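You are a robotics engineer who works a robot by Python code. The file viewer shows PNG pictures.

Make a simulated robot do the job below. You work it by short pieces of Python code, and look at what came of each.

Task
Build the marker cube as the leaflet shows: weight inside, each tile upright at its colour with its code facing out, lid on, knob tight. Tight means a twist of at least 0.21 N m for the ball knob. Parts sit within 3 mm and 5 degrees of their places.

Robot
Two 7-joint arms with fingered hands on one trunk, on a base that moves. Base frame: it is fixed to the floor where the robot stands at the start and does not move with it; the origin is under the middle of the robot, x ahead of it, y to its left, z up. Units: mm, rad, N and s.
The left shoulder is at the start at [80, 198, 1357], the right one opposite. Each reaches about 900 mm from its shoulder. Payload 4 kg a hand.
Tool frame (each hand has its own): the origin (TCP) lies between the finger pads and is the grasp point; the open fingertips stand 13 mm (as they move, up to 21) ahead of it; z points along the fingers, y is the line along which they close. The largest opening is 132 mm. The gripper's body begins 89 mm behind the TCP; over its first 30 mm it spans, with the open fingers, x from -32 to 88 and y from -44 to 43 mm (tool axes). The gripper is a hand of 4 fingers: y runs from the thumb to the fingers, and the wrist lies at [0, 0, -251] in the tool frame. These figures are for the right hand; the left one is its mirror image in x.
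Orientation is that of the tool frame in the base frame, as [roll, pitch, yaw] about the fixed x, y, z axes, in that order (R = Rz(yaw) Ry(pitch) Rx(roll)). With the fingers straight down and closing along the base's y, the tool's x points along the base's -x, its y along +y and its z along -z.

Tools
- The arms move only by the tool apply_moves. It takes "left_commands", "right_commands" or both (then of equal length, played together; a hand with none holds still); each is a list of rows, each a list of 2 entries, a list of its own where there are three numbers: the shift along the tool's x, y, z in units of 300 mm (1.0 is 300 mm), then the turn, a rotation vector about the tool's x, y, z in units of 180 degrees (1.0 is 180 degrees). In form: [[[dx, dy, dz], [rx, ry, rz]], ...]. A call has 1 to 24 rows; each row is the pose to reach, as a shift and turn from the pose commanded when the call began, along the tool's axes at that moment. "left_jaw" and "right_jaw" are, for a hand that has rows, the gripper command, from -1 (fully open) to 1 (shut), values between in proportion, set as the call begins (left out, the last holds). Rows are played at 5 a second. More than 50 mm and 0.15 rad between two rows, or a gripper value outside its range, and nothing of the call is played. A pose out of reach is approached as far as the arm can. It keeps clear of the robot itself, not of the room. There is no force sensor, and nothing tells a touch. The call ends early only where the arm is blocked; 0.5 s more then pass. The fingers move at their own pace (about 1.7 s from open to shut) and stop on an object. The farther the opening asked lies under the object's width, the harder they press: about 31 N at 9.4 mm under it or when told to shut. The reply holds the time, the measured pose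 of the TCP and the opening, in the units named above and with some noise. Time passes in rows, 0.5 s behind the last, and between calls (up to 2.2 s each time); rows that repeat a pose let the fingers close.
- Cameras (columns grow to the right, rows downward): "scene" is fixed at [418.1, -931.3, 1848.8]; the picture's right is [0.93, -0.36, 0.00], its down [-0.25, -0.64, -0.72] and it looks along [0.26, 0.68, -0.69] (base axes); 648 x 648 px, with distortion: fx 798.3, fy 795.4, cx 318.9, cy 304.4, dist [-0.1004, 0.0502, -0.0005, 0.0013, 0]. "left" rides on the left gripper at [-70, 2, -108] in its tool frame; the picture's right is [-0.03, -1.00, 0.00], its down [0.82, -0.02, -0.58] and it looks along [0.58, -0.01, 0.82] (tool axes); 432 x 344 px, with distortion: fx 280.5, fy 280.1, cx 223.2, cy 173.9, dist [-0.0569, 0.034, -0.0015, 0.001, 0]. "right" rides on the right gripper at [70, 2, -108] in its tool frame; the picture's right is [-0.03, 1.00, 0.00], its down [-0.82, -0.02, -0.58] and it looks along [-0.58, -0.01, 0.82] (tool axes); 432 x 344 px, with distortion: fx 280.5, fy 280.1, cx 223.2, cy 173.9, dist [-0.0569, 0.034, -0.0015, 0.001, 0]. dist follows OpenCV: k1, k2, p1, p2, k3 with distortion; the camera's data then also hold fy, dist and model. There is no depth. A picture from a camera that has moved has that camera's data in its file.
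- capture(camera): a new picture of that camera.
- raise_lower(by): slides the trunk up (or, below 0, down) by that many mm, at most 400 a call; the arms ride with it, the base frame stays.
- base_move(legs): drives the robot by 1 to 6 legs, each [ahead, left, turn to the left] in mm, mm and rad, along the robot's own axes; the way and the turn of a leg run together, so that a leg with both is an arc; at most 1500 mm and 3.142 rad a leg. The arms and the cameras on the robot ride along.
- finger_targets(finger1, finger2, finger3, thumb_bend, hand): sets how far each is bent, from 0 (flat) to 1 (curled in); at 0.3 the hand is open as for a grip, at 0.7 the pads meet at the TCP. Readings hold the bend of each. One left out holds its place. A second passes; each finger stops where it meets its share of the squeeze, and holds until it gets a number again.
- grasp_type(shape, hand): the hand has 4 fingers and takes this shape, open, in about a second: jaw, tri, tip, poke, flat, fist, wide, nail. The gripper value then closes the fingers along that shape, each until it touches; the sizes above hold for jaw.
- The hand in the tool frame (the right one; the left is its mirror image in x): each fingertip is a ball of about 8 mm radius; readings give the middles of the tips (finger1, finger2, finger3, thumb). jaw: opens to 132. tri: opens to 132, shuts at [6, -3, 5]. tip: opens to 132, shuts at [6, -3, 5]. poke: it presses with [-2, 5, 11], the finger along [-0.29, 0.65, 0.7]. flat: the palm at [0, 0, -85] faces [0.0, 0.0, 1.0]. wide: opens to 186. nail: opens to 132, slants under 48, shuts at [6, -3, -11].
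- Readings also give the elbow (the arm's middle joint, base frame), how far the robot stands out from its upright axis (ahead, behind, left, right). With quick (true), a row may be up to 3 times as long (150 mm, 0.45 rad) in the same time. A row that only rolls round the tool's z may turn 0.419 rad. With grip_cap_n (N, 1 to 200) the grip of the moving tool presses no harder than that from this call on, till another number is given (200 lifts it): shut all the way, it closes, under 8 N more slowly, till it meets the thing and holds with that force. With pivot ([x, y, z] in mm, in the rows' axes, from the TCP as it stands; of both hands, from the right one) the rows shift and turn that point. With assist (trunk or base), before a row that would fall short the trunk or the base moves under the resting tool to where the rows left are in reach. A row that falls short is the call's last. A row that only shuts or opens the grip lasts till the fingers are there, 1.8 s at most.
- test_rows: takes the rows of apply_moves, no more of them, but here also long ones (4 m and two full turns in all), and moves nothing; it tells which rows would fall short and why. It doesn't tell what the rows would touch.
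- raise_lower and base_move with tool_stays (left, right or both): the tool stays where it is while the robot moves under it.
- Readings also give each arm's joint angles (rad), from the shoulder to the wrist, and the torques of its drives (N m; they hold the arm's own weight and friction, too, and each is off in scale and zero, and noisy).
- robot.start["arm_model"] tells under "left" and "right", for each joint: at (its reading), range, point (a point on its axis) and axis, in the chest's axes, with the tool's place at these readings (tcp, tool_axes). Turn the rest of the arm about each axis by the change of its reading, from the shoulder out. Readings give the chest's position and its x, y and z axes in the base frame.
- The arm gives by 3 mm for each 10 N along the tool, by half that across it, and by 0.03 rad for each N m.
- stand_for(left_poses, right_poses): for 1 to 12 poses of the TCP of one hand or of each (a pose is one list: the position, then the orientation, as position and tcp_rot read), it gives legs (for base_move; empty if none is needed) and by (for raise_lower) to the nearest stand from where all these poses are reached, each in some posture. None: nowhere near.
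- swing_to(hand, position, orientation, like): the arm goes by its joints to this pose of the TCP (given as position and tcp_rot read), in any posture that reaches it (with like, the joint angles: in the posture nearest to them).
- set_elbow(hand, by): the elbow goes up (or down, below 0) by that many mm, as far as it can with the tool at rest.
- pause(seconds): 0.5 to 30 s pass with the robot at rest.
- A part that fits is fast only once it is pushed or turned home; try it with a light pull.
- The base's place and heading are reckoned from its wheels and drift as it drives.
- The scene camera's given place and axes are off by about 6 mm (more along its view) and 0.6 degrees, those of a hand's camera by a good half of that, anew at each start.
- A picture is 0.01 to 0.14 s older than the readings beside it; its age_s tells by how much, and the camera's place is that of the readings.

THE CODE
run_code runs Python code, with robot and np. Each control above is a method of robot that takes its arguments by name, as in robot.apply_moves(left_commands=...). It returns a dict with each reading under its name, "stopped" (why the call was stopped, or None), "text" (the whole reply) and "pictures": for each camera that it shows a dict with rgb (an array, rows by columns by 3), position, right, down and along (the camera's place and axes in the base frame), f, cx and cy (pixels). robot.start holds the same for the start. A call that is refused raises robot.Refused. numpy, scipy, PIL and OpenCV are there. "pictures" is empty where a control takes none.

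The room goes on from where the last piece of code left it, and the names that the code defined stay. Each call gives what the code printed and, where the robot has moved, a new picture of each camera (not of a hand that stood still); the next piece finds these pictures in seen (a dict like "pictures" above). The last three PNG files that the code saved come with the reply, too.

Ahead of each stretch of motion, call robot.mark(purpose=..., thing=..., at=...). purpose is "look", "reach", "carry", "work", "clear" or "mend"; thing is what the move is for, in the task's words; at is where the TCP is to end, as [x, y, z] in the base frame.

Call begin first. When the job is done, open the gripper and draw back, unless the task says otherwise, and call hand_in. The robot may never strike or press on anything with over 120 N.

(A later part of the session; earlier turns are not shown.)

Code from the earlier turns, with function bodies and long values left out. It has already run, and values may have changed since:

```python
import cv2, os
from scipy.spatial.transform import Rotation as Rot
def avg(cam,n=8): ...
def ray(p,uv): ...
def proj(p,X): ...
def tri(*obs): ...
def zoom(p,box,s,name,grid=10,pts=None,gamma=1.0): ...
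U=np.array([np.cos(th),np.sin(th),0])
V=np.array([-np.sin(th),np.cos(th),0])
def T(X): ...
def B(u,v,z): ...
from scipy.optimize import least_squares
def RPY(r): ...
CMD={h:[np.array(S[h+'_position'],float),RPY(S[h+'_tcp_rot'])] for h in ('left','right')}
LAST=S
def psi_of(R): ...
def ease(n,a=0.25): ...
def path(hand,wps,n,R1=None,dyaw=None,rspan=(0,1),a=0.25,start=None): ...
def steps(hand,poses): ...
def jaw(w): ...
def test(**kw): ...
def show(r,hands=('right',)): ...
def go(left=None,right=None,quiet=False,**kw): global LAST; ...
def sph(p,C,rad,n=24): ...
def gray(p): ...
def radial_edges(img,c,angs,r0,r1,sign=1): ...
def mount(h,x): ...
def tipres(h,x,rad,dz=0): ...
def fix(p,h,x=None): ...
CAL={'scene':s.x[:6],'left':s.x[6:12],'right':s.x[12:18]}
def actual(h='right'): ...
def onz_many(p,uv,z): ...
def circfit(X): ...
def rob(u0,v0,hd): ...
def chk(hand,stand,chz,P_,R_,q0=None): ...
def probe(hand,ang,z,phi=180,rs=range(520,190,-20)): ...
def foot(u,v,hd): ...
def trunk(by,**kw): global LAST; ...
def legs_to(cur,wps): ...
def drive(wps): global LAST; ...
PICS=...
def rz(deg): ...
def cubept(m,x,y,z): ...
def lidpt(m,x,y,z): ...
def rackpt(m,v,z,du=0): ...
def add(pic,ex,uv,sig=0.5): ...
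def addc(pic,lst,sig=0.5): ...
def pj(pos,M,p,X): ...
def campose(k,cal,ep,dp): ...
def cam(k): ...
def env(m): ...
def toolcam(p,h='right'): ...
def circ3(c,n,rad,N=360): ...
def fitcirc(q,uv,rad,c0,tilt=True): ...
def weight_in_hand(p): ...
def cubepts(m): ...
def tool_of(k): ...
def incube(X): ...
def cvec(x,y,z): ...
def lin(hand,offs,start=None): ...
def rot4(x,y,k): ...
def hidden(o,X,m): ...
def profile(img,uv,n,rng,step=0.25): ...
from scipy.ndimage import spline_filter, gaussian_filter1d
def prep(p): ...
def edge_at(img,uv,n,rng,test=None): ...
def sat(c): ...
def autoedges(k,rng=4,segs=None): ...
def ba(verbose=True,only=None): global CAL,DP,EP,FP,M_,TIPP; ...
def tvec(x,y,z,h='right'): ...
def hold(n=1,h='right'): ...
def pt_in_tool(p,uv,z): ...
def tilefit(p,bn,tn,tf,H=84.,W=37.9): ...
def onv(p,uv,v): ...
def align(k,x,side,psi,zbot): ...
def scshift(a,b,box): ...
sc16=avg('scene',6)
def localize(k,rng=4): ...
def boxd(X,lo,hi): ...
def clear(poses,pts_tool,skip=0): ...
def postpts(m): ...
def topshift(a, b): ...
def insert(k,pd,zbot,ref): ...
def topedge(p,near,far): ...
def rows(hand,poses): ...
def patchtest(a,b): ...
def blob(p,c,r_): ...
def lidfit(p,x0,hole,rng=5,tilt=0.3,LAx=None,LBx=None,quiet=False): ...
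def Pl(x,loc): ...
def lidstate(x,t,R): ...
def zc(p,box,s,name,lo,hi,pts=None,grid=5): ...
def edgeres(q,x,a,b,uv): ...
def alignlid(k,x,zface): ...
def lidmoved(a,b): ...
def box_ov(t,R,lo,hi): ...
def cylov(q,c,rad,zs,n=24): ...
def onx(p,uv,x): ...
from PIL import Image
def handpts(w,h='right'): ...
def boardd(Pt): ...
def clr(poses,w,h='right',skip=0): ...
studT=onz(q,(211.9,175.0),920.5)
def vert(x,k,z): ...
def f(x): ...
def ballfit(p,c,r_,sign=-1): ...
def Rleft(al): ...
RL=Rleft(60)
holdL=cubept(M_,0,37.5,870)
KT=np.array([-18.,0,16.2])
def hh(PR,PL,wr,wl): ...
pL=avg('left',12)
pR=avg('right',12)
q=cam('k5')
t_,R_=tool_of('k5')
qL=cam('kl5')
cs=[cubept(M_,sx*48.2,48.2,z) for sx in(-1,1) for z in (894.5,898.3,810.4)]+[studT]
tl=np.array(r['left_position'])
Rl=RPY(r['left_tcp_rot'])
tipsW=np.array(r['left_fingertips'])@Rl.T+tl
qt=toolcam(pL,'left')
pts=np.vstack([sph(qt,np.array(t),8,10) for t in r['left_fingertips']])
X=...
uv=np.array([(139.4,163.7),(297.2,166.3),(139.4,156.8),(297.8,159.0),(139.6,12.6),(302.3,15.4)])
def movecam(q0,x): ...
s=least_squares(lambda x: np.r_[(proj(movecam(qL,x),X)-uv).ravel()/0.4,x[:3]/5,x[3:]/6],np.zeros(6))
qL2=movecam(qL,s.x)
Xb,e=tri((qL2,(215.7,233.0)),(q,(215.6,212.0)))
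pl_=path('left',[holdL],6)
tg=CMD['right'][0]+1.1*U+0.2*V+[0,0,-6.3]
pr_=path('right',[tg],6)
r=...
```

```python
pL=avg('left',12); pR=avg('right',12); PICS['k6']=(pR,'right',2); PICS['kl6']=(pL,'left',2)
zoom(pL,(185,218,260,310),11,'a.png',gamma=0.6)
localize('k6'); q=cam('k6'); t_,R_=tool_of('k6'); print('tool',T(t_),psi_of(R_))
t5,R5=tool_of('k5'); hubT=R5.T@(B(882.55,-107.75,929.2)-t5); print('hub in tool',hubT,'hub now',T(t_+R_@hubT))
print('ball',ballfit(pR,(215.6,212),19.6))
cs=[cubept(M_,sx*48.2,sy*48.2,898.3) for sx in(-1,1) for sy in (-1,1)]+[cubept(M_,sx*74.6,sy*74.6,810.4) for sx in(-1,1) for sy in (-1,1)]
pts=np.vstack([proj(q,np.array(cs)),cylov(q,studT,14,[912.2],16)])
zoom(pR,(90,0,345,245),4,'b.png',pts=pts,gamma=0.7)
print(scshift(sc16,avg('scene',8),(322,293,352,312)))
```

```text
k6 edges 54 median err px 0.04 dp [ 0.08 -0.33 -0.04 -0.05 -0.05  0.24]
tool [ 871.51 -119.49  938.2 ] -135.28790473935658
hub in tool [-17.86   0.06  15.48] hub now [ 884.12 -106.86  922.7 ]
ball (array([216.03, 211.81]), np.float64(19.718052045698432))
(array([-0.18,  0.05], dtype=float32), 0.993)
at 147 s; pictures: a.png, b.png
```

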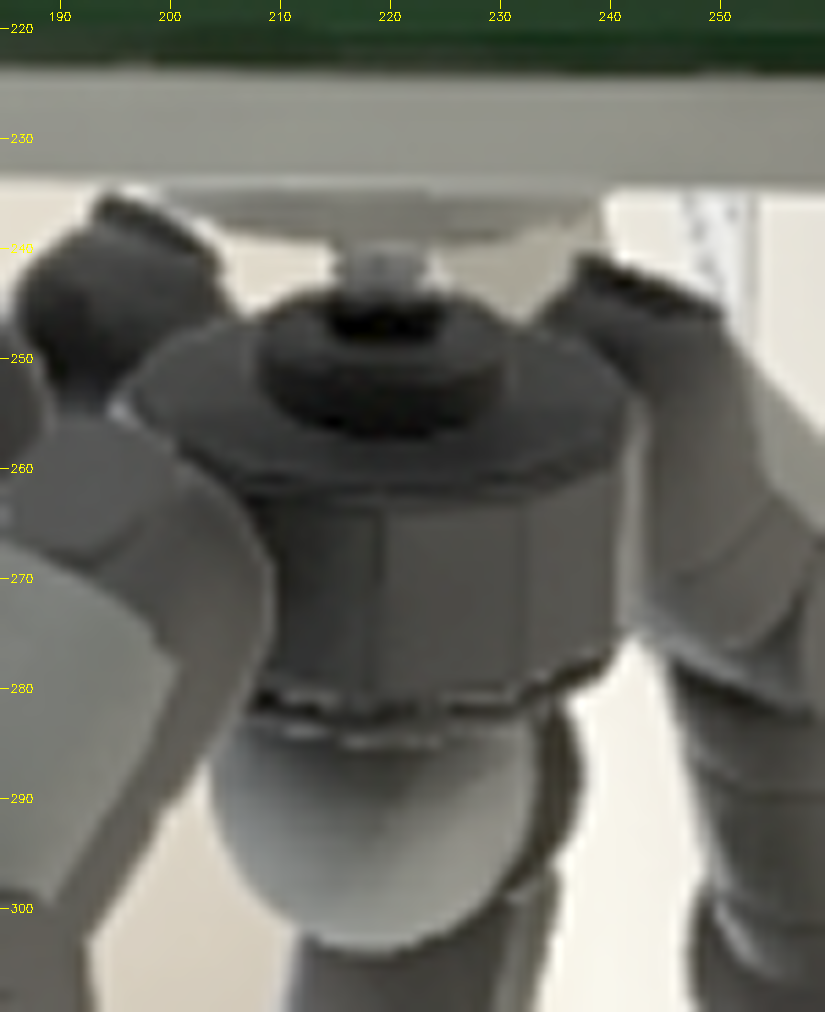

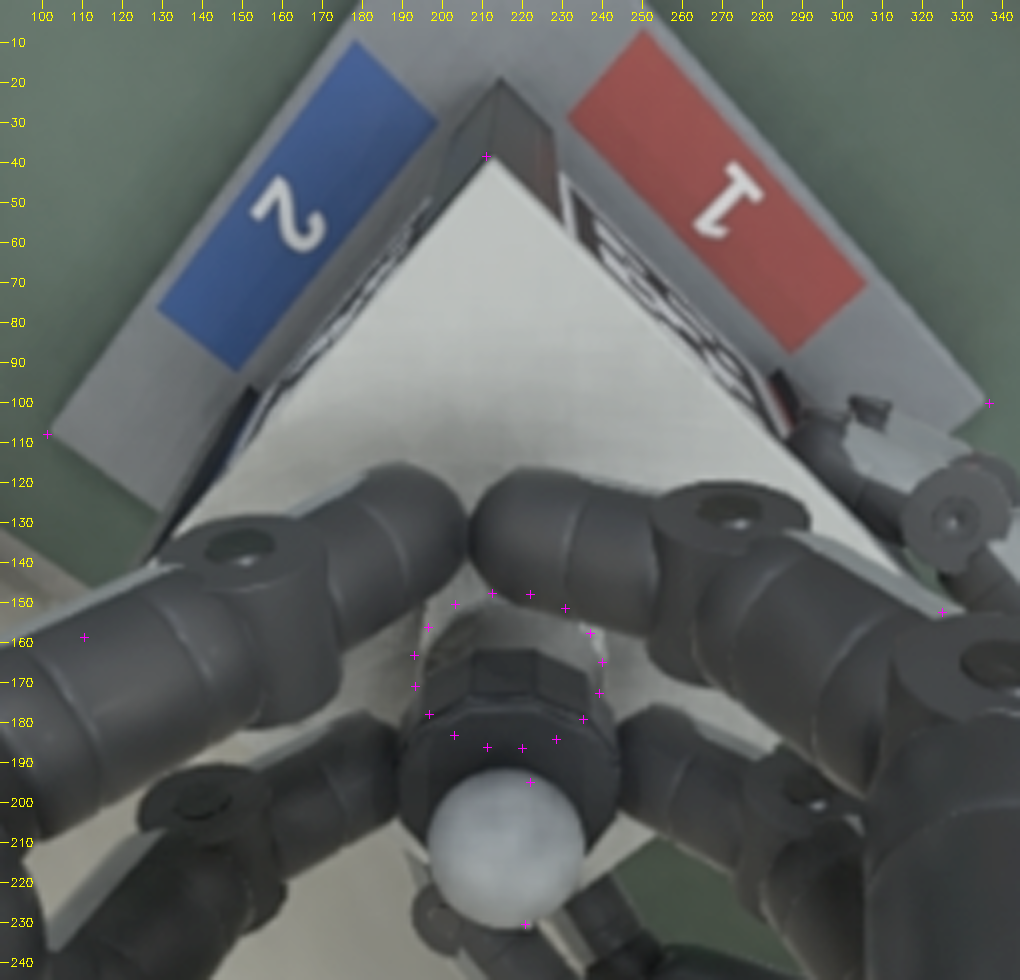

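```python
robot.mark(purpose='carry',thing='knob',at=(CMD['right'][0]+[0,0,-8]).tolist())
d=-0.2*U-0.4*V
r=go(right=lin('right',[d+[0,0,-1.5],d+[0,0,-3.5],d+[0,0,-5.5]]))
def kcheck(k,box=(185,218,260,310)):
    global pL,pR,q,t_,R_
    pL=avg('left',10); pR=avg('right',10); PICS[k]=(pR,'right',2); PICS['l'+k]=(pL,'left',2)
    zoom(pL,box,11,'a.png',gamma=0.6)
    localize(k); q=cam(k); t_,R_=tool_of(k); print('tool',T(t_),psi_of(R_),'hub',T(t_+R_@hubT),'cmd',T(CMD['right'][0]))
    print('ball in right picture',ballfit(pR,(216,212),19.6))
kcheck('k7')
```

```text
right T [ 871.72 -120.48  934.2 ] err [-0.14 -0.01  0.3 ] rot err deg [ 0.02  0.03 -0.28] psi -135.3 w 22.1
   q [0.55, 0.051, 0.922, 0.908, 2.231, 2.4, -1.187] tau [-1.56, 12.73, 9.29, 5.63, -0.22, -0.16, -0.03]
   tips [[18.2, 3.9, -0.2], [-17.7, 19.9, 5.2], [-17.3, -20.3, 5.3], [17.7, -10.4, 1.4]] bend [0.73, 0.63, 0.63, 0.65]
t 148.2 chest [512.7, 664.0, 1361.4] base [512.1, 667.1, -0.244] stopped None
k7 edges 54 median err px 0.07 dp [-0.38  1.32 -0.31  0.17  0.01  0.13]
tool [ 871.4  -119.83  933.1 ] -135.32825186453965 hub [ 884.04 -107.22  917.62] cmd [ 871.86 -120.47  933.9 ]
ball in right picture (array([216.35, 212.97]), np.float64(19.859034548837446))
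at 148 s; pictures: scene, right, a.png
```

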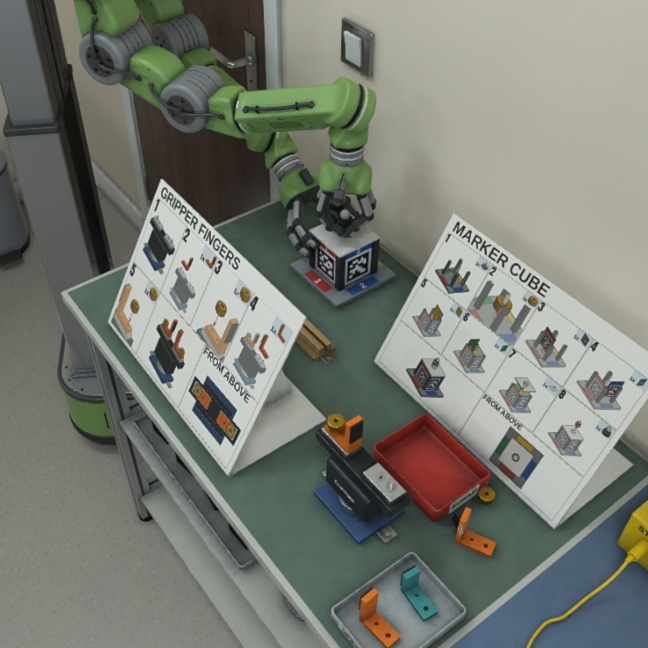

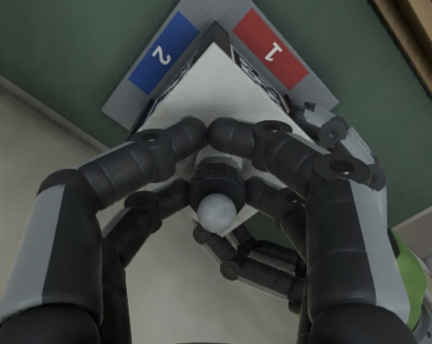

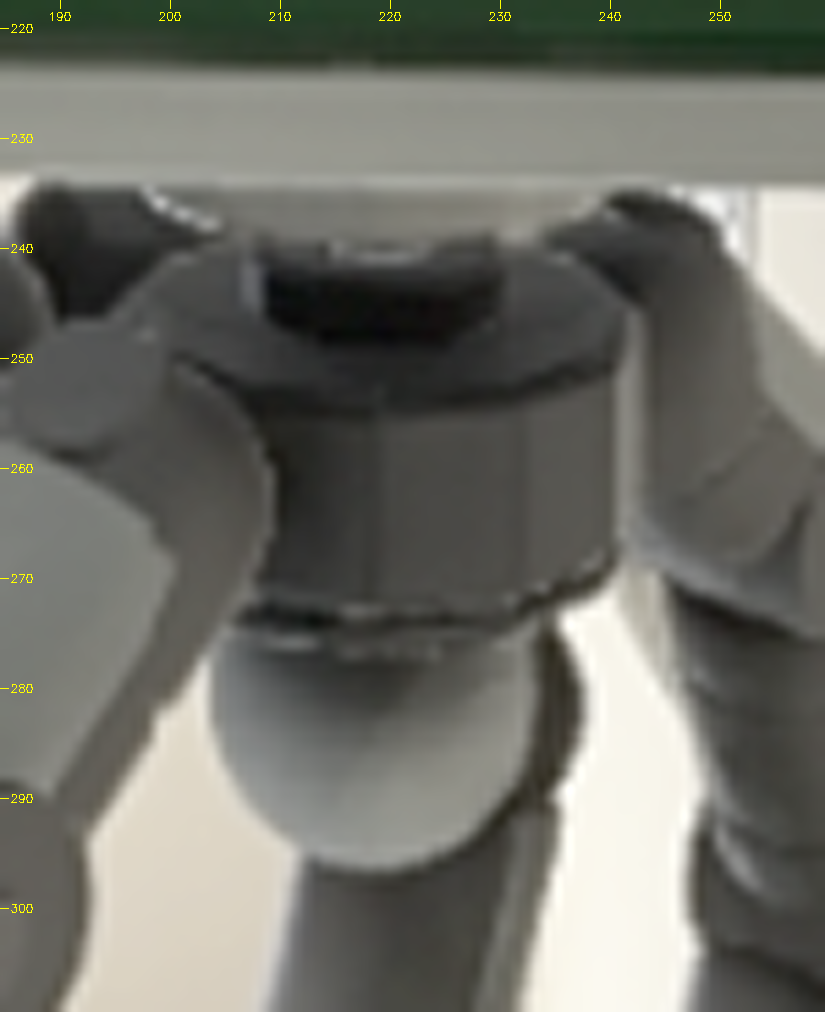

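```python
def lball(p,c):
    e=radial_edges(gray(p),c,np.radians(np.arange(20,161,10)),11,18,-1); s=e[:,:2]; return np.round(s[5:10].mean(0),2)
def lrow(p,x0,x1,y0,y1,sign):
    g=gray(p)[y0:y1,x0:x1].astype(float).mean(1); d=sign*np.gradient(gaussian_filter1d(g,0.6)); i=np.argmax(d); return round(y0+i+0.5*(d[i-1]-d[i+1])/(d[i-1]-2*d[i]+d[i+1]),2)
print('ball top row',lrow(PICS['kl6'][0],216,221,296,310,-1),lrow(pL,216,221,286,304,-1),'lid row',lrow(pL,160,185,229,240,1))
r=go(right=lin('right',[[0,0,-2.0]]))
kcheck('k8'); print('ball top row',lrow(pL,216,221,286,304,-1),'lid row',lrow(pL,160,185,229,240,1))
```

```text
ball top row 303.92 296.43 lid row 232.92
right T [ 871.52 -119.7   933.7 ] err [-0.34  0.77  1.8 ] rot err deg [ 0.29 -0.06 -0.22] psi -135.2 w 21.4
   q [0.553, 0.054, 0.916, 0.906, 2.236, 2.396, -1.187] tau [-0.96, 12.52, 8.55, 5.4, -0.51, -0.65, 0.0]
   tips [[18.2, 3.5, -0.6], [-17.7, 20.0, 4.3], [-18.7, -18.6, 3.9], [17.7, -10.4, 1.4]] bend [0.73, 0.63, 0.64, 0.65]
t 148.8 chest [511.2, 665.1, 1360.3] base [512.1, 667.1, -0.244] stopped None
k8 edges 54 median err px 0.05 dp [ 0.64 -0.41  0.18 -0.06 -0.12  0.25]
tool [ 871.54 -120.37  932.3 ] -135.279142546592 hub [ 884.2  -107.71  916.88] cmd [ 871.86 -120.47  931.9 ]
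ball in right picture (array([217.12, 214.31]), np.float64(19.936650213135742))
ball top row 296.43 lid row 232.78
at 149 s; pictures: scene, a.png
```

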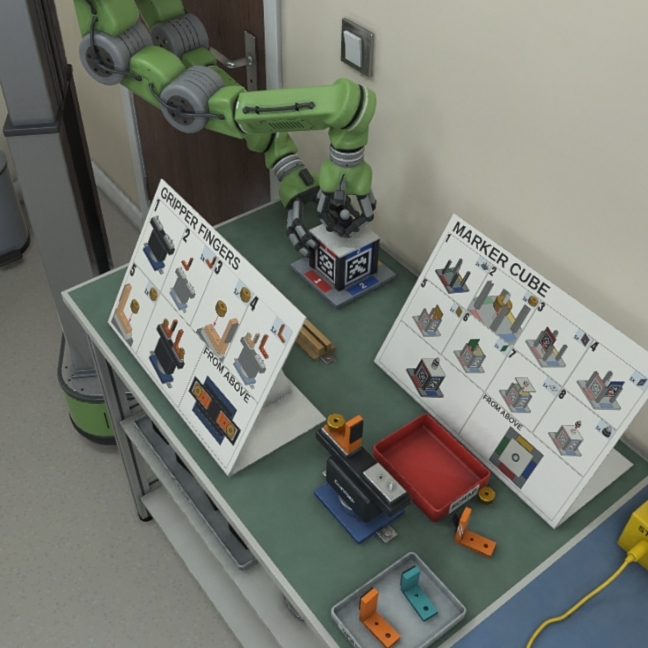

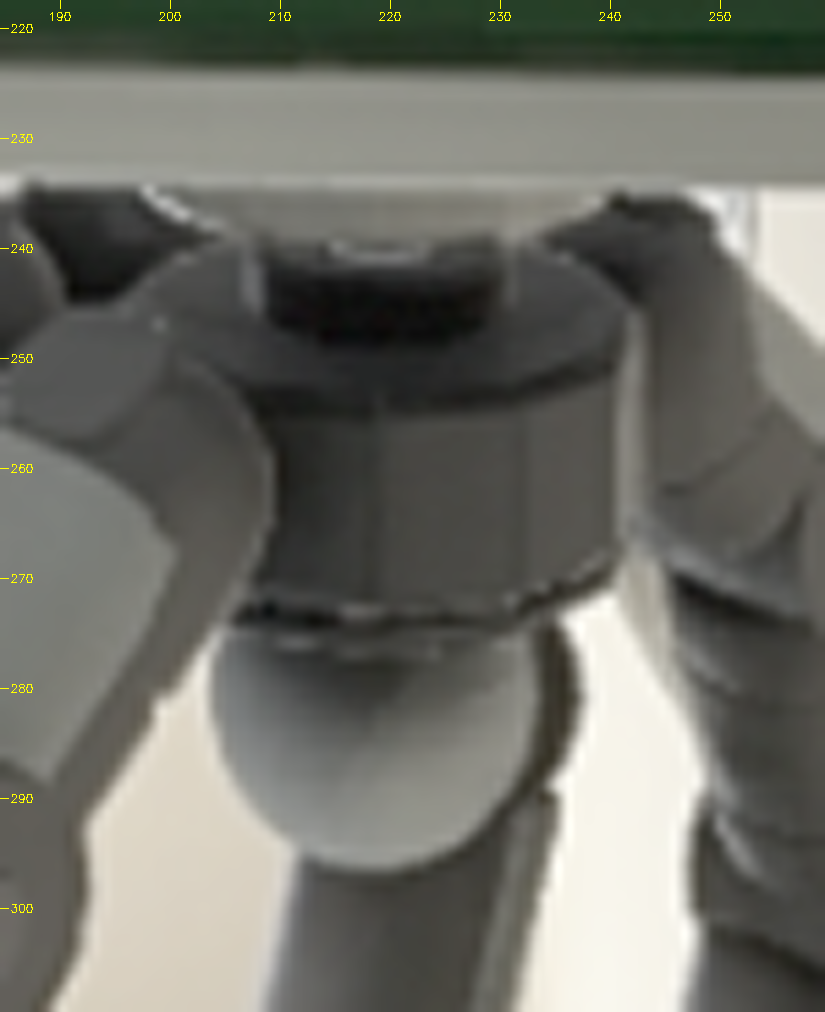

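```python
def turn(axis,deg,n,dz=0.,a=0.12):
    p0,R0=CMD['right']; out=[]
    for s in ease(n,a):
        Rz_=rz(-deg*s); d=p0-axis; out.append((axis+Rz_@d+[0,0,dz*s],Rz_@R0))
    return out
ax=B(884.2,-107.8,CMD['right'][0][2])
ps_=turn(ax,165,23,-1.5)
print(clr(ps_,24),hh(ps_,hold(23,'left'),24,96)); test(right=ps_)
if steps('right',ps_)[1]<0.15:
    robot.mark(purpose='work',thing='knob',at=ps_[-1][0].tolist())
    r=go(right=ps_); show(r,('left',))
    kcheck('k9'); print('ball top row',lrow(pL,216,221,284,304,-1),'lid row',lrow(pL,160,185,229,240,1))
```

```text
{'board': 144.7, 'cube': 19.1, 'stud': 6.3, 'wall': 45.6, 'table': 117.9} 27.6
right max step [2.46 0.14]
every row is in reach
right fingertips at the last pose, as now bent (base frame): [[892.0, 169.0, 931.0], [899.0, 130.0, 926.0], [861.0, 140.0, 926.0], [879.0, 172.0, 929.0]]
right T [891.96 -92.83 932.2 ] err [-0.88 -0.46  1.8 ] rot err deg [-0.2   0.15 -0.13] psi 59.9 w 21.6
   q [0.48, 0.222, 0.419, 1.381, 1.969, 2.721, 1.499] tau [-1.36, 11.4, 7.06, 5.02, -0.32, -0.26, 0.07]
   tips [[18.2, 3.5, -0.6], [-17.7, 20.0, 4.3], [-18.3, -20.0, 4.1], [18.1, -8.8, 1.5]] bend [0.73, 0.63, 0.63, 0.65]
t 153.9 chest [511.3, 665.1, 1360.3] base [512.1, 667.1, -0.244] stopped None
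left T [881.25 -70.7  868.7 ] err [-2.27 -0.71 -1.3 ] rot err deg [ 0.02 -0.04 -0.28] psi -90.4 w 87.2
   q [-0.967, 0.435, 0.185, 0.749, 0.342, -0.382, -1.754] tau [1.38, 15.44, 11.16, 5.92, 0.04, 0.82, -0.11]
   tips [[-18.1, 52.4, 5.3], [18.0, 48.2, 5.8], [17.6, -50.9, 6.2], [-17.9, -54.8, 5.8]] bend [0.43, 0.46, 0.44, 0.45]
t 153.9 chest [511.3, 665.1, 1360.3] base [512.1, 667.1, -0.244] stopped None
k9 edges 30 median err px 0.05 dp [-0.82 -0.44  0.55 -0.06  0.07  0.05]
tool [891.91 -92.52 930.81] 59.97823687323476 hub [ 883.   -108.04  915.37] cmd [892.84 -92.37 930.4 ]
ball in right picture (array([216.94, 215.2 ]), np.float64(19.65551443926273))
ball top row 289.7 lid row 233.08
at 154 s; pictures: scene, right, a.png
```

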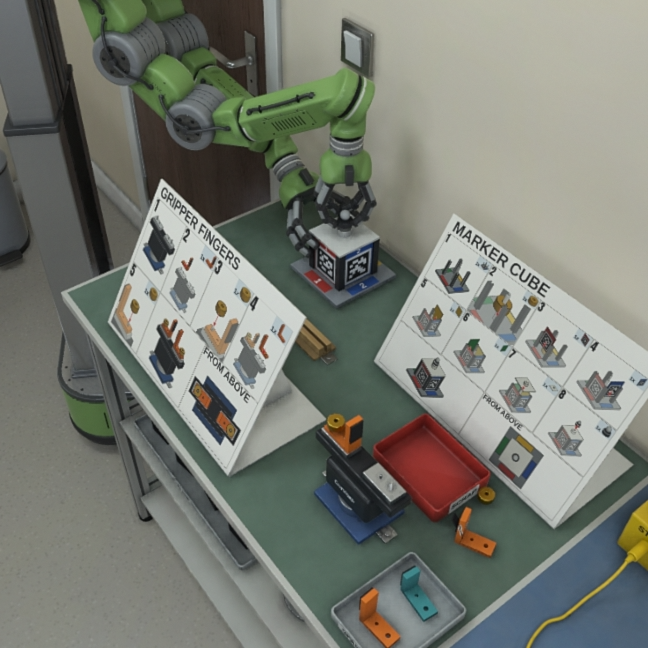

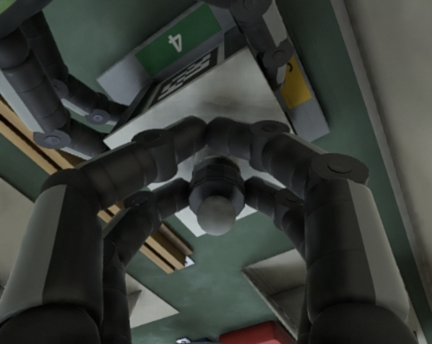

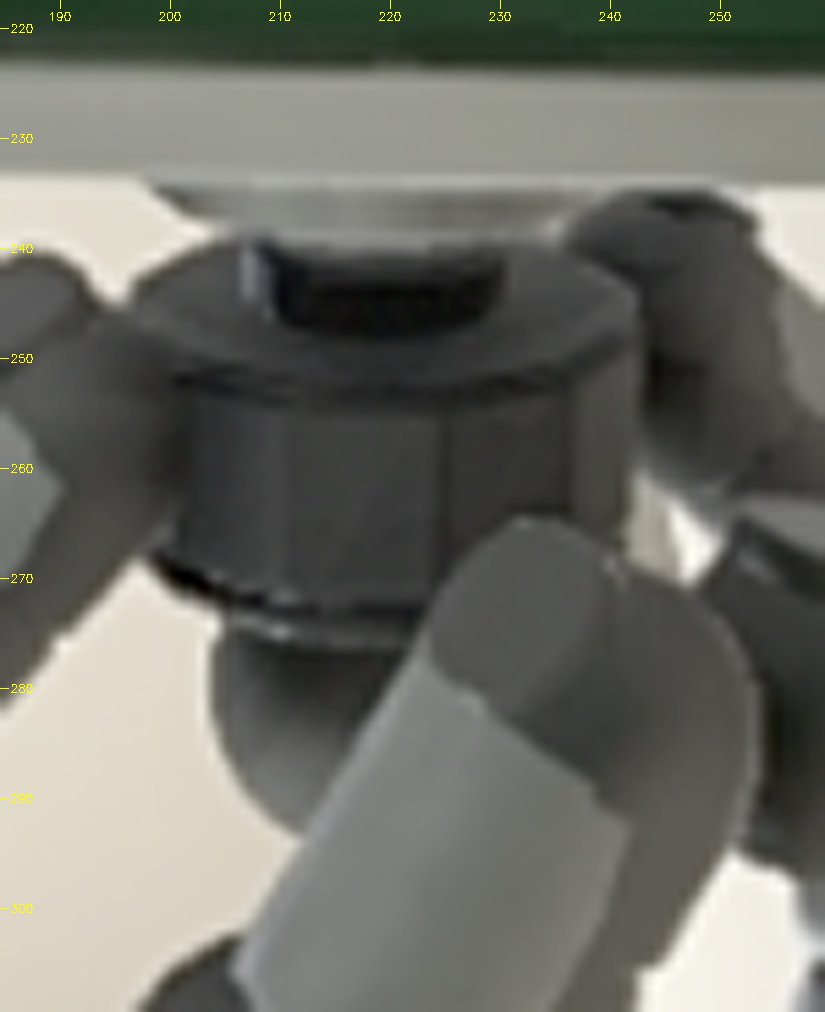

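```python
for k in ('kl6','lk7','lk8','lk9'):
    g=gray(PICS[k][0]).astype(float)
    print(k); print(' rows ',np.arange(230,284,1)[::1].tolist()); print(' ',np.round(g[230:284,212:217].mean(1)).astype(int).tolist())
# left camera pose from the cube's corners
pp=PICS['lk9'][0]; zoom(pp,(95,5,350,250),4,'b.png',gamma=0.6)
ims=[np.array(PICS[k][0]['rgb'])[225:305,190:250] for k in ('kl6','lk8','lk9')]
im=np.hstack(ims); im=(255*(im/255.)**0.5).astype('uint8'); Image.fromarray(cv2.resize(im,None,fx=8,fy=8,interpolation=cv2.INTER_CUBIC)).save('a.png')
```

```text
kl6
 rows  [230, 231, 232, 233, 234, 235, 236, 237, 238, 239, 240, 241, 242, 243, 244, 245, 246, 247, 248, 249, 250, 251, 252, 253, 254, 255, 256, 257, 258, 259, 260, 261, 262, 263, 264, 265, 266, 267, 268, 269, 270, 271, 272, 273, 274, 275, 276, 277, 278, 279, 280, 281, 282, 283]
  [105, 104, 104, 103, 129, 93, 74, 73, 72, 74, 119, 158, 146, 141, 64, 18, 12, 14, 16, 21, 16, 10, 6, 5, 4, 3, 3, 13, 15, 15, 17, 17, 11, 12, 11, 14, 14, 14, 15, 15, 16, 15, 17, 17, 18, 18, 19, 20, 20, 20, 27, 36, 16, 16]
lk7
 rows  [230, 231, 232, 233, 234, 235, 236, 237, 238, 239, 240, 241, 242, 243, 244, 245, 246, 247, 248, 249, 250, 251, 252, 253, 254, 255, 256, 257, 258, 259, 260, 261, 262, 263, 264, 265, 266, 267, 268, 269, 270, 271, 272, 273, 274, 275, 276, 277, 278, 279, 280, 281, 282, 283]
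  [106, 107, 107, 108, 118, 85, 71, 72, 72, 65, 49, 36, 21, 8, 3, 3, 3, 3, 3, 8, 13, 14, 15, 11, 10, 8, 13, 15, 14, 14, 14, 14, 15, 15, 15, 16, 17, 18, 19, 20, 21, 23, 28, 24, 9, 20, 35, 22, 18, 20, 25, 29, 37, 44]
lk8
 rows  [230, 231, 232, 233, 234, 235, 236, 237, 238, 239, 240, 241, 242, 243, 244, 245, 246, 247, 248, 249, 250, 251, 252, 253, 254, 255, 256, 257, 258, 259, 260, 261, 262, 263, 264, 265, 266, 267, 268, 269, 270, 271, 272, 273, 274, 275, 276, 277, 278, 279, 280, 281, 282, 283]
  [104, 106, 106, 105, 120, 85, 69, 70, 70, 64, 51, 34, 22, 7, 4, 3, 3, 3, 3, 8, 13, 13, 14, 10, 8, 8, 14, 15, 14, 15, 14, 14, 15, 15, 16, 16, 18, 19, 19, 19, 19, 21, 27, 23, 9, 18, 30, 21, 18, 20, 25, 29, 36, 42]
lk9
 rows  [230, 231, 232, 233, 234, 235, 236, 237, 238, 239, 240, 241, 242, 243, 244, 245, 246, 247, 248, 249, 250, 251, 252, 253, 254, 255, 256, 257, 258, 259, 260, 261, 262, 263, 264, 265, 266, 267, 268, 269, 270, 271, 272, 273, 274, 275, 276, 277, 278, 279, 280, 281, 282, 283]
  [111, 110, 111, 115, 129, 97, 86, 87, 88, 99, 62, 32, 12, 8, 3, 4, 3, 3, 9, 14, 17, 18, 17, 14, 15, 19, 25, 25, 25, 24, 24, 24, 24, 24, 25, 23, 23, 23, 23, 23, 22, 25, 25, 15, 18, 28, 25, 10, 10, 11, 13, 16, 20, 25]
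at 154 s; pictures: b.png, a.png
```

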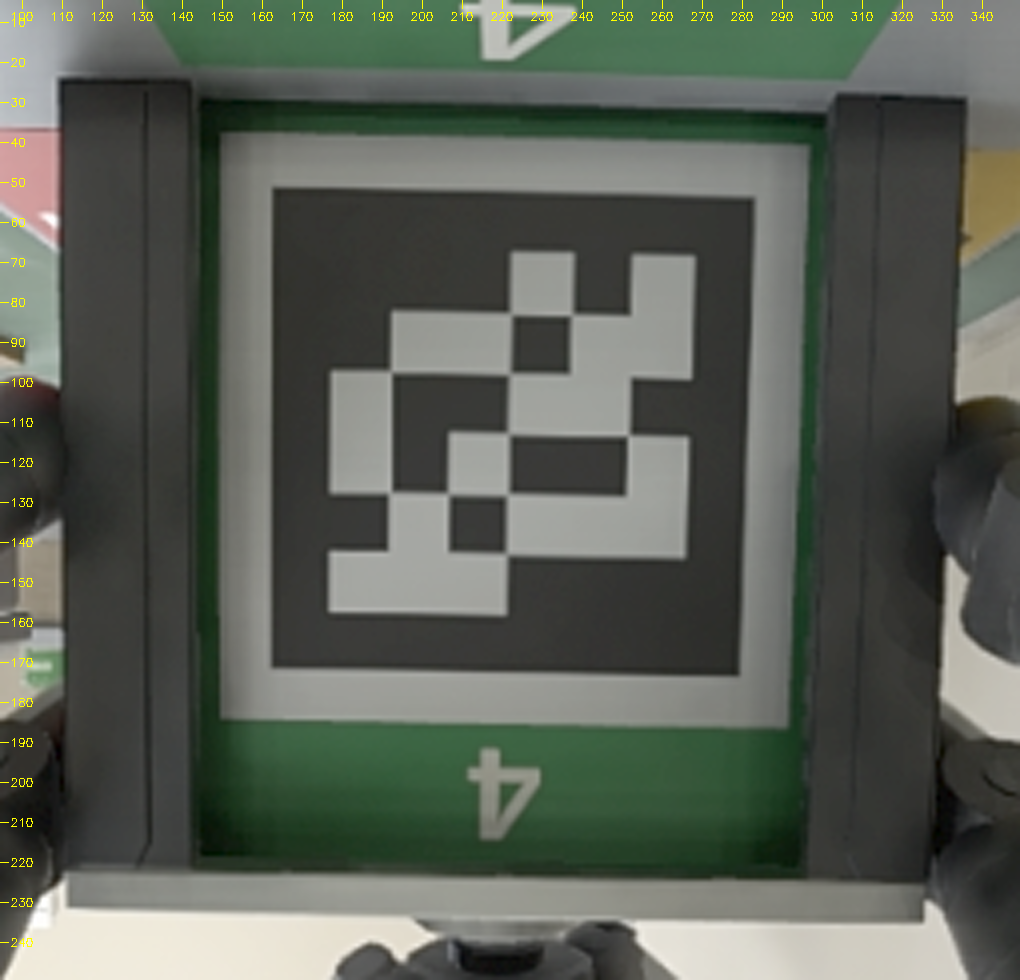

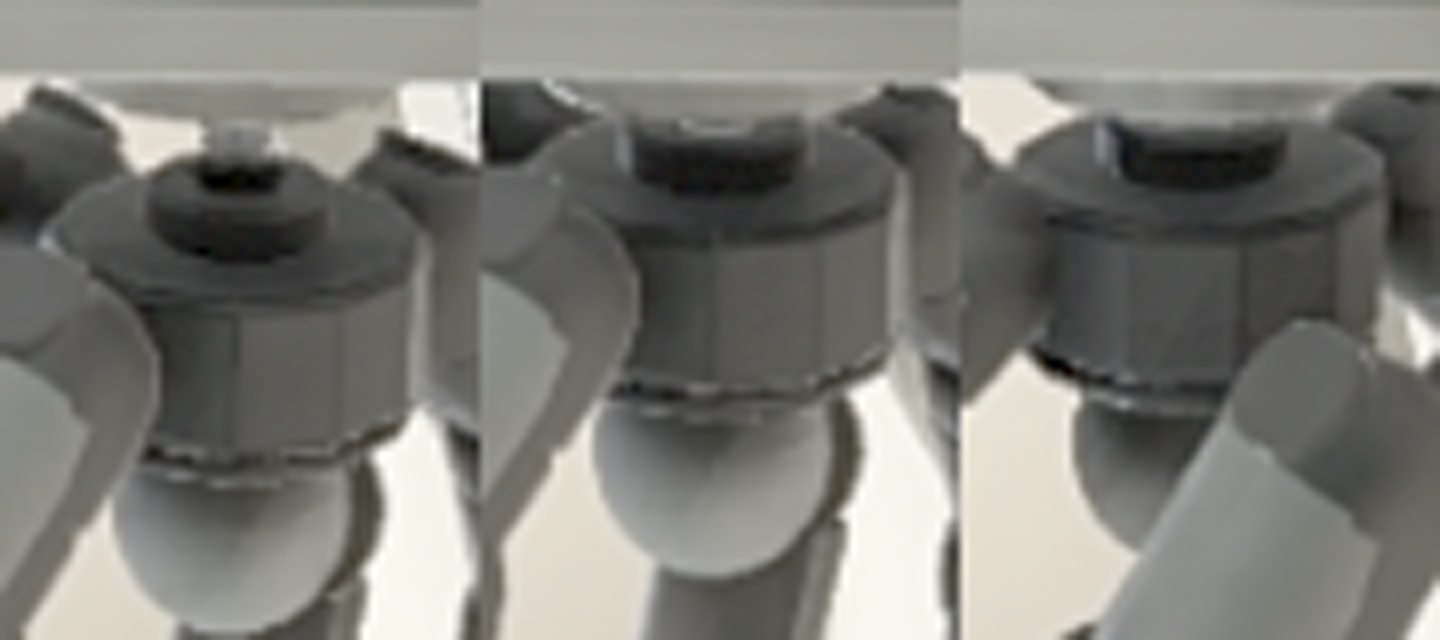

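```python
X=np.array([cubept(M_,-48.2,48.2,898.3),cubept(M_,48.2,48.2,898.3),cubept(M_,-47.8,47.8,894.5),cubept(M_,47.8,47.8,894.5),cubept(M_,-47.8,47.8,810.4),cubept(M_,47.8,47.8,810.4)])
uv=np.array([(111.2,231.0),(325.5,234.7),(111.0,221.7),(326.2,225.2),(109.3,24.0),(336.2,28.9)])
q0=cam('lk9'); s=least_squares(lambda x: np.r_[(proj(movecam(q0,x),X)-uv).ravel()/0.4,(x[:3]-np.array(B(1,2.9,-3)))/2.5,(x[3:]-[-4.4,-1.3,-2.5])/5],np.zeros(6)); print(T(s.x[:3]),s.x[3:],np.round(s.fun[:12]*0.4,1))
qL3=movecam(q0,s.x); print(T(qL3['position']))
print('boss near edge',T(onv(qL3,(219,239.6),-107.5+14)))
print('hub: lower near edge',T(onv(qL3,(219,242.2),-107.5+7)),' upper',T(onv(qL3,(219,248.1),-107.5+7)))
print('before: lower',T(onv(qL3,(219,243.0),-107.5+7)),' upper',T(onv(qL3,(219,249.0),-107.5+7)))
print('k6: lower',T(onv(qL3,(219,250.8),-107.5+7)),' upper',T(onv(qL3,(219,256.8),-107.5+7)), 'ball top',T(onv(qL3,(218.5,303.9),-107.5-4)))
print('body lower/upper',T(onv(qL3,(219,254.8),-107.5+14.8)),T(onv(qL3,(219,272.6),-107.5+14.8)))
zoom(PICS['sc'][0],(545,405,625,465),12,'a.png')
zoom(PICS['sc'][0],(400,345,460,405),12,'b.png')
```

```text
[ 1.59  2.77 -4.26] [-9.23 -1.84 -2.31] [-0.9 -0.9  1.2 -0.7  0.3 -0.1 -0.2  0.3 -0.8  0.5  0.3  0.9]
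[883.59  61.27 860.52]
boss near edge [883.7  -93.5  913.16]
hub: lower near edge [ 883.73 -100.5   917.15]  upper [ 883.79 -100.5   920.81]
before: lower [ 883.74 -100.5   917.64]  upper [ 883.8  -100.5   921.37]
k6: lower [ 883.82 -100.5   922.49]  upper [ 883.89 -100.5   926.25] ball top [ 884.15 -111.5   963.16]
body lower/upper [883.86 -92.7  921.89] [884.04 -92.7  932.61]
at 154 s; pictures: a.png, b.png
```

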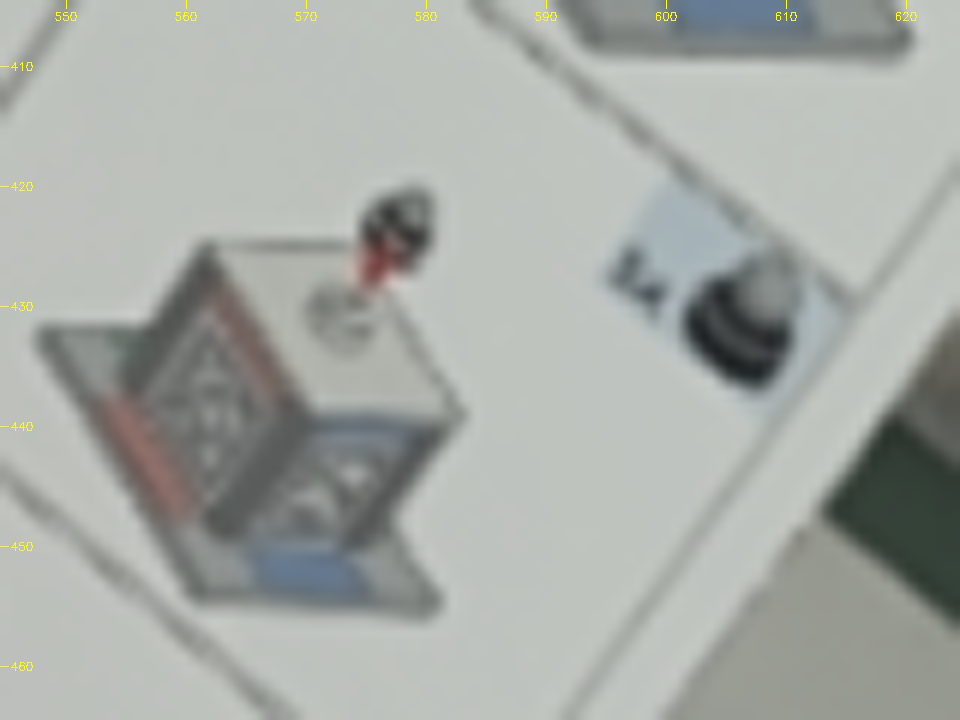

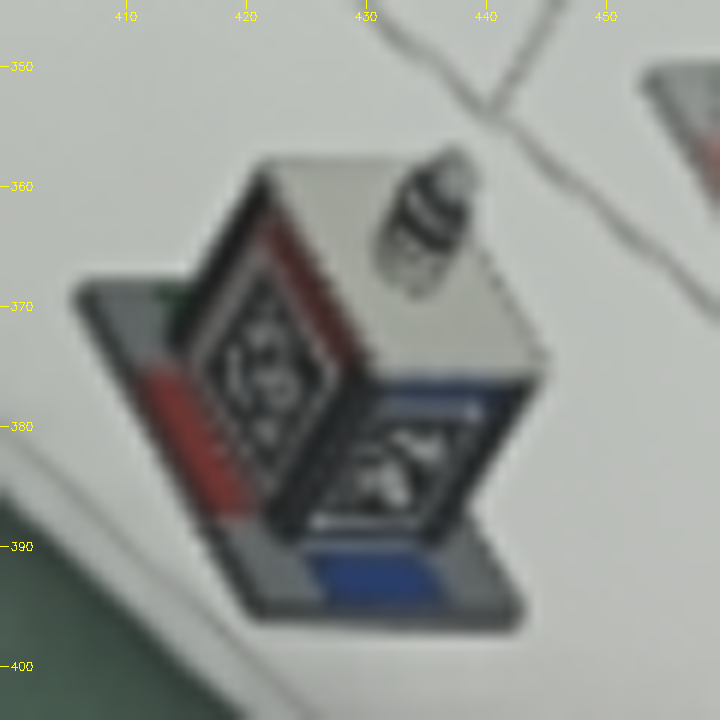

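```python
print(LAST["right joints allow a turn about the tool's z of"],T(np.array(LAST['right_elbow'])),T(np.array(LAST['left_elbow'])))
def roll(deg,start=None,vmax=0.40):
    """clockwise seen from above for deg>0"""
    p0,R0=start if start is not None else CMD['right']
    n=max(1,int(abs(np.radians(deg))/vmax))
    while np.diff(np.r_[0,ease(n,0.15)]).max()*abs(np.radians(deg))>vmax: n+=1
    return [(p0,rz(-deg*s)@R0) for s in ease(n,0.15)]
cen=B(884.3,-107.6,932.6)
p0,R0=CMD['right']
first=[(p0+(cen-p0)*s,rz(a)@R0) for s,a in ((0.3,3),(0.7,10),(1.0,18))]
back=first+[(cen,rz(a)@R0) for a in np.linspace(18,228,11)[1:]]+[(cen,rz(240)@R0)]
print(len(back),clr(back,38),hh(back,hold(len(back),'left'),38,96)); test(right=back)
fw=roll(300,start=back[-1]); print(len(fw),clr(back+fw,38,skip=len(back)),hh(fw,hold(len(fw),'left'),12,96))
test(right=back[2::3]+[back[-1]]+fw[1::2]+[fw[-1]])
```

```text
[1.571, -4.887] [ 733.37  155.24 1083.6 ] [ 855.78  441.08 1095.1 ]
14 {'board': 122.6, 'cube': 19.4, 'stud': 11.1, 'wall': 48.8, 'table': 118.2} 31.8
right max step [7.04 0.37]
every row is in reach
right fingertips at the last pose, as now bent (base frame): [[890.0, 120.0, 934.0], [853.0, 134.0, 929.0], [881.0, 162.0, 929.0], [899.0, 129.0, 932.0]]
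16 {'board': 122.6, 'cube': 21.3, 'stud': 13.8, 'wall': 23.2, 'table': 120.1} 35.6
right max step [17.6  1.1]
every row is in reach
right fingertips at the last pose, as now bent (base frame): [[898.0, 136.0, 934.0], [868.0, 111.0, 929.0], [857.0, 150.0, 929.0], [895.0, 149.0, 932.0]]
at 154 s; pictures: scene
```

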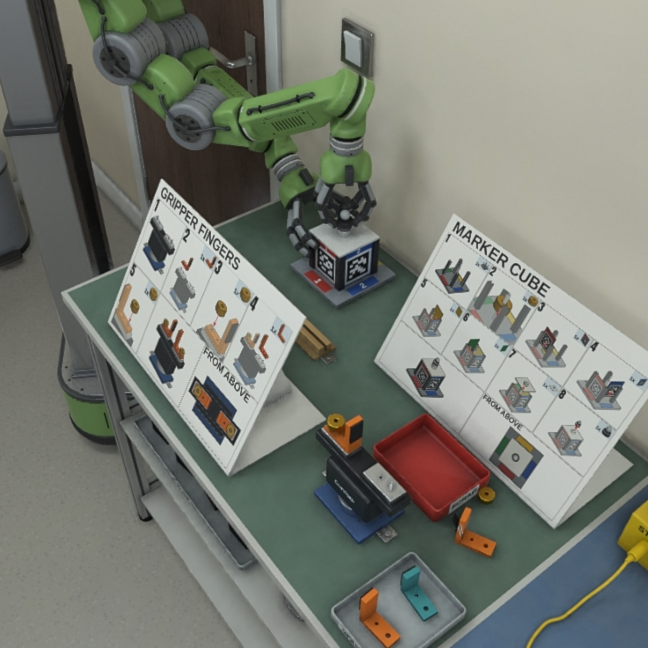

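```python
robot.mark(purpose='work',thing='knob',at=cen.tolist())
r=go(right=lin('right',[[0,0,1.5],[0,0,1.5]]),right_jaw=jaw(38))
p0,R0=CMD['right']
if min(abs(t[1]) for t in r['right_fingertips'])>24:
    first=[(p0+(cen-p0)*s,rz(a)@R0) for s,a in ((0.3,3),(0.7,10),(1.0,18))]
    back=first+[(cen,rz(a)@R0) for a in np.r_[36,np.linspace(58,256,10),267,270]]
    print(steps('right',back)); r=go(right=back)
    pL=avg('left',10); pR=avg('right',10); PICS['k10']=(pR,'right',2); PICS['lk10']=(pL,'left',2)
    zoom(pL,(175,218,265,310),10,'a.png',gamma=0.6); zoom(pR,(140,100,300,240),6,'b.png',gamma=0.6)
    print(r["right joints allow a turn about the tool's z of"],T(np.array(r['right_elbow'])))
```

```text
right T [891.62 -91.8  931.3 ] err [-1.21  0.57 -0.6 ] rot err deg [ 0.04  0.14 -0.01] psi 60.0 w 38.3
   q [0.48, 0.222, 0.421, 1.379, 1.969, 2.724, 1.499] tau [-1.74, 12.9, 9.26, 6.5, -0.34, 0.03, 0.0]
   tips [[17.8, 26.8, 4.8], [-18.2, 28.3, 5.1], [-18.1, -27.8, 4.8], [18.0, -27.2, 4.8]] bend [0.59, 0.58, 0.58, 0.58]
t 154.8 chest [513.1, 663.4, 1361.4] base [512.1, 667.1, -0.244] stopped None
(np.float64(6.99114755605876), 0.38397243543875287)
right T [ 883.78 -107.88  933.6 ] err [-0.52 -0.28  1.  ] rot err deg [ 0.02 -0.06  0.09] psi -29.9 w 38.5
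   q [0.513, -0.054, 1.187, 0.654, 2.344, 2.232, -2.876] tau [-2.04, 12.77, 10.62, 6.67, -0.36, -0.01, -0.02]
   tips [[18.2, 26.9, 5.1], [-17.4, 27.2, 4.6], [-17.8, -26.9, 5.7], [18.0, -27.2, 4.8]] bend [0.59, 0.58, 0.59, 0.58]
t 158.6 chest [512.2, 664.2, 1361.7] base [512.1, 667.1, -0.244] stopped None
[6.283, -0.175] [ 724.13  157.11 1157.8 ]
at 159 s; pictures: scene, right, a.png, b.png
```

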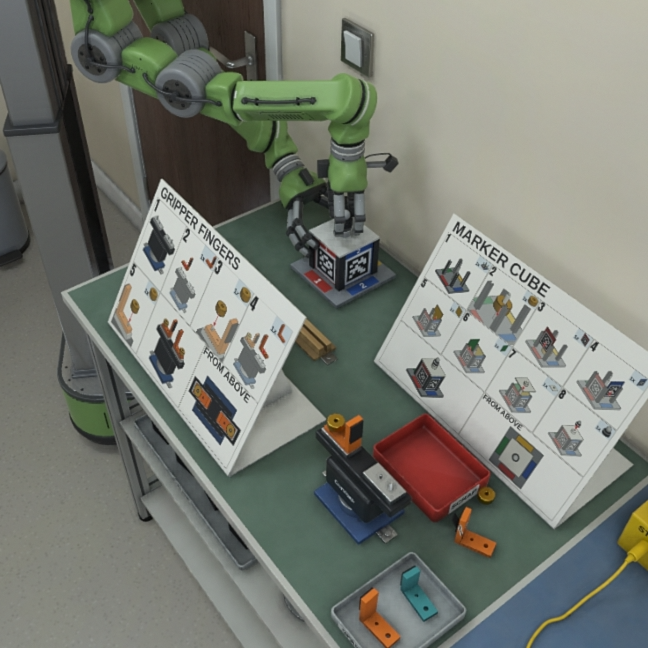

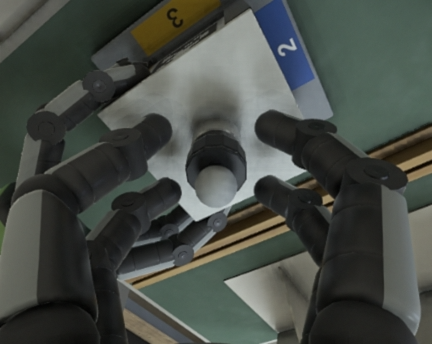

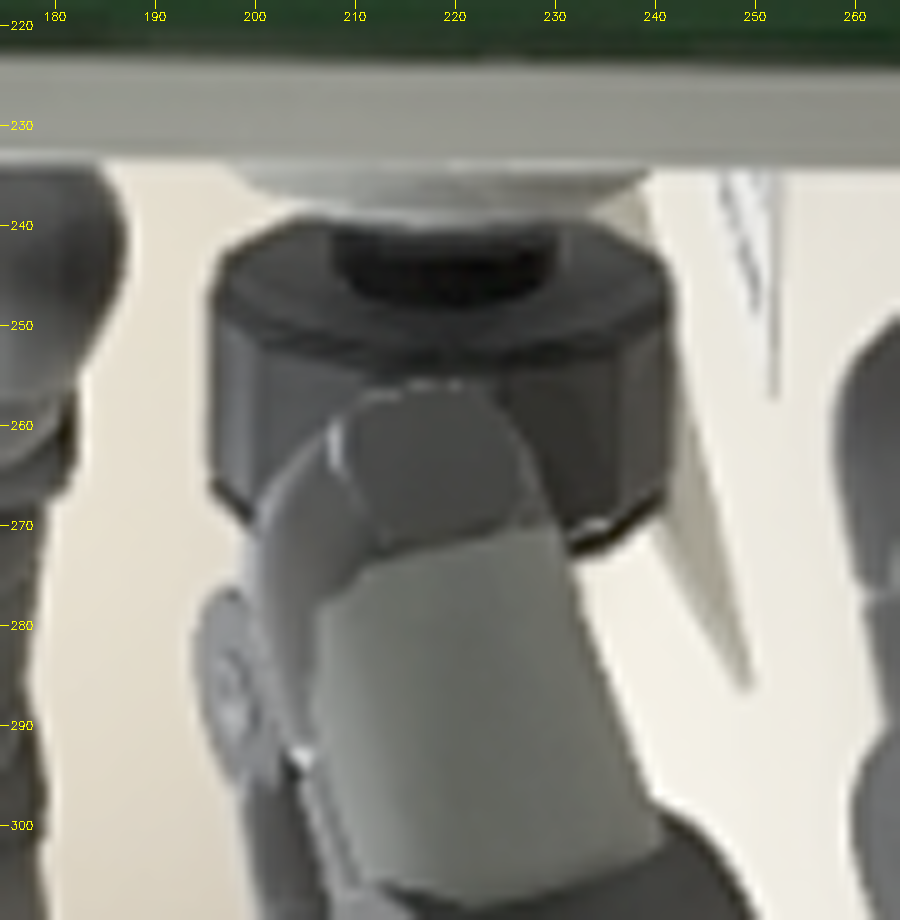

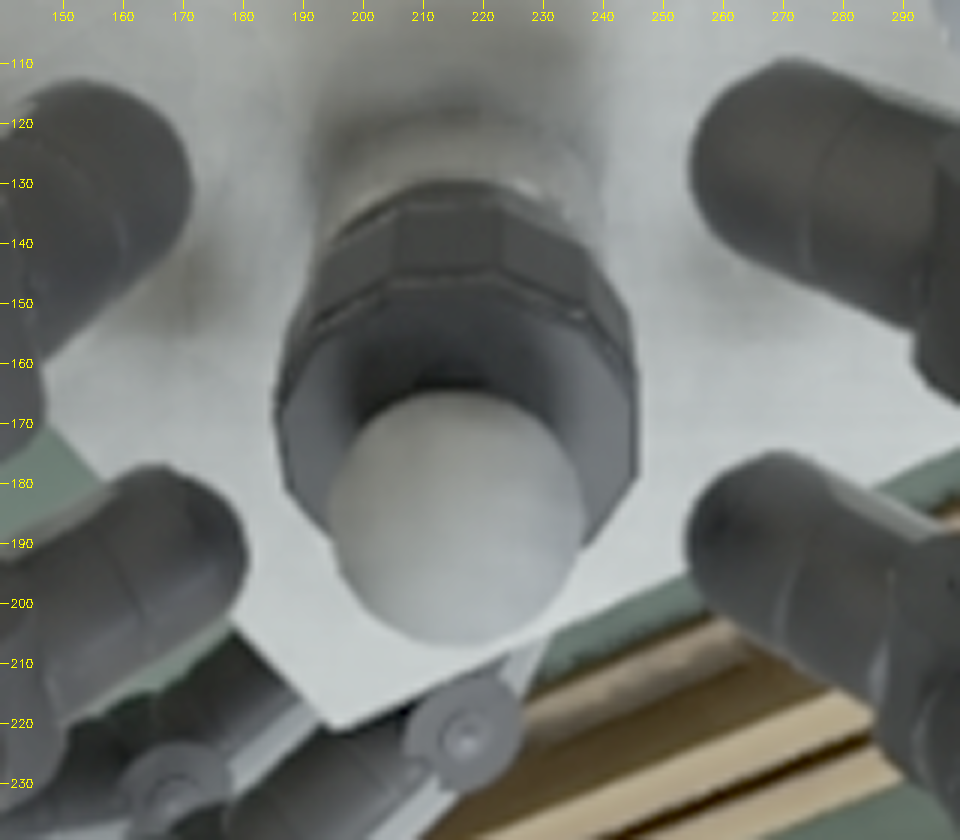

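```python
localize('k10'); t_,R_=tool_of('k10'); print('tool',T(t_),'axis in tool',R_.T@(studT-t_))
c_,r_=ballfit(pR,(215.6,186),21.3); o,d=ray(toolcam(pR),c_); print(c_,r_,'ball at x=0',o+d*(0-o[0])/d[0])
def hubrow(p):
    g=gray(p).astype(float)[236:256,214:224].mean(1); i=np.argmin(gaussian_filter1d(g,1)); lo=g[i-1:i+2].min(); hi=np.median(g[i+4:i+7]) if i+7<len(g) else g[-1]
    for j in range(i,len(g)-1):
        if g[j]<=(lo+hi)/2<g[j+1]: return round(236+j+((lo+hi)/2-g[j])/(g[j+1]-g[j]),2)
print([hubrow(PICS[k][0]) for k in ('lk8','lk9','lk10')])
r=go(right=hold(1),right_jaw=jaw(6),grip_cap_n=20)
```

```text
k10 edges 26 median err px 0.1 dp [-0.22 -0.15 -0.29 -0.02  0.05 -0.17]
tool [ 884.37 -107.29  931.75] axis in tool [-0.47  0.56 11.25]
[215.31 187.77] 22.5079537281638 ball at x=0 [  0.     0.61 -14.3 ]
[np.float64(249.21), np.float64(248.5), np.float64(248.48)]
right T [ 883.71 -107.75  933.8 ] err [-0.59 -0.15  1.2 ] rot err deg [-0.1  -0.03 -0.08] psi -30.1 w 5.7
   q [0.511, -0.054, 1.189, 0.654, 2.34, 2.236, -2.875] tau [-2.8, 12.99, 11.55, 7.06, 0.21, 0.34, -0.01]
   tips [[18.2, 8.9, 5.0], [-17.5, 10.5, 5.0], [-18.2, -10.2, 5.0], [18.0, -8.6, 3.8]] bend [0.69, 0.69, 0.69, 0.68]
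t 160.6 chest [512.2, 663.7, 1361.7] base [512.1, 667.1, -0.244] stopped None
at 161 s; pictures: scene, right
```

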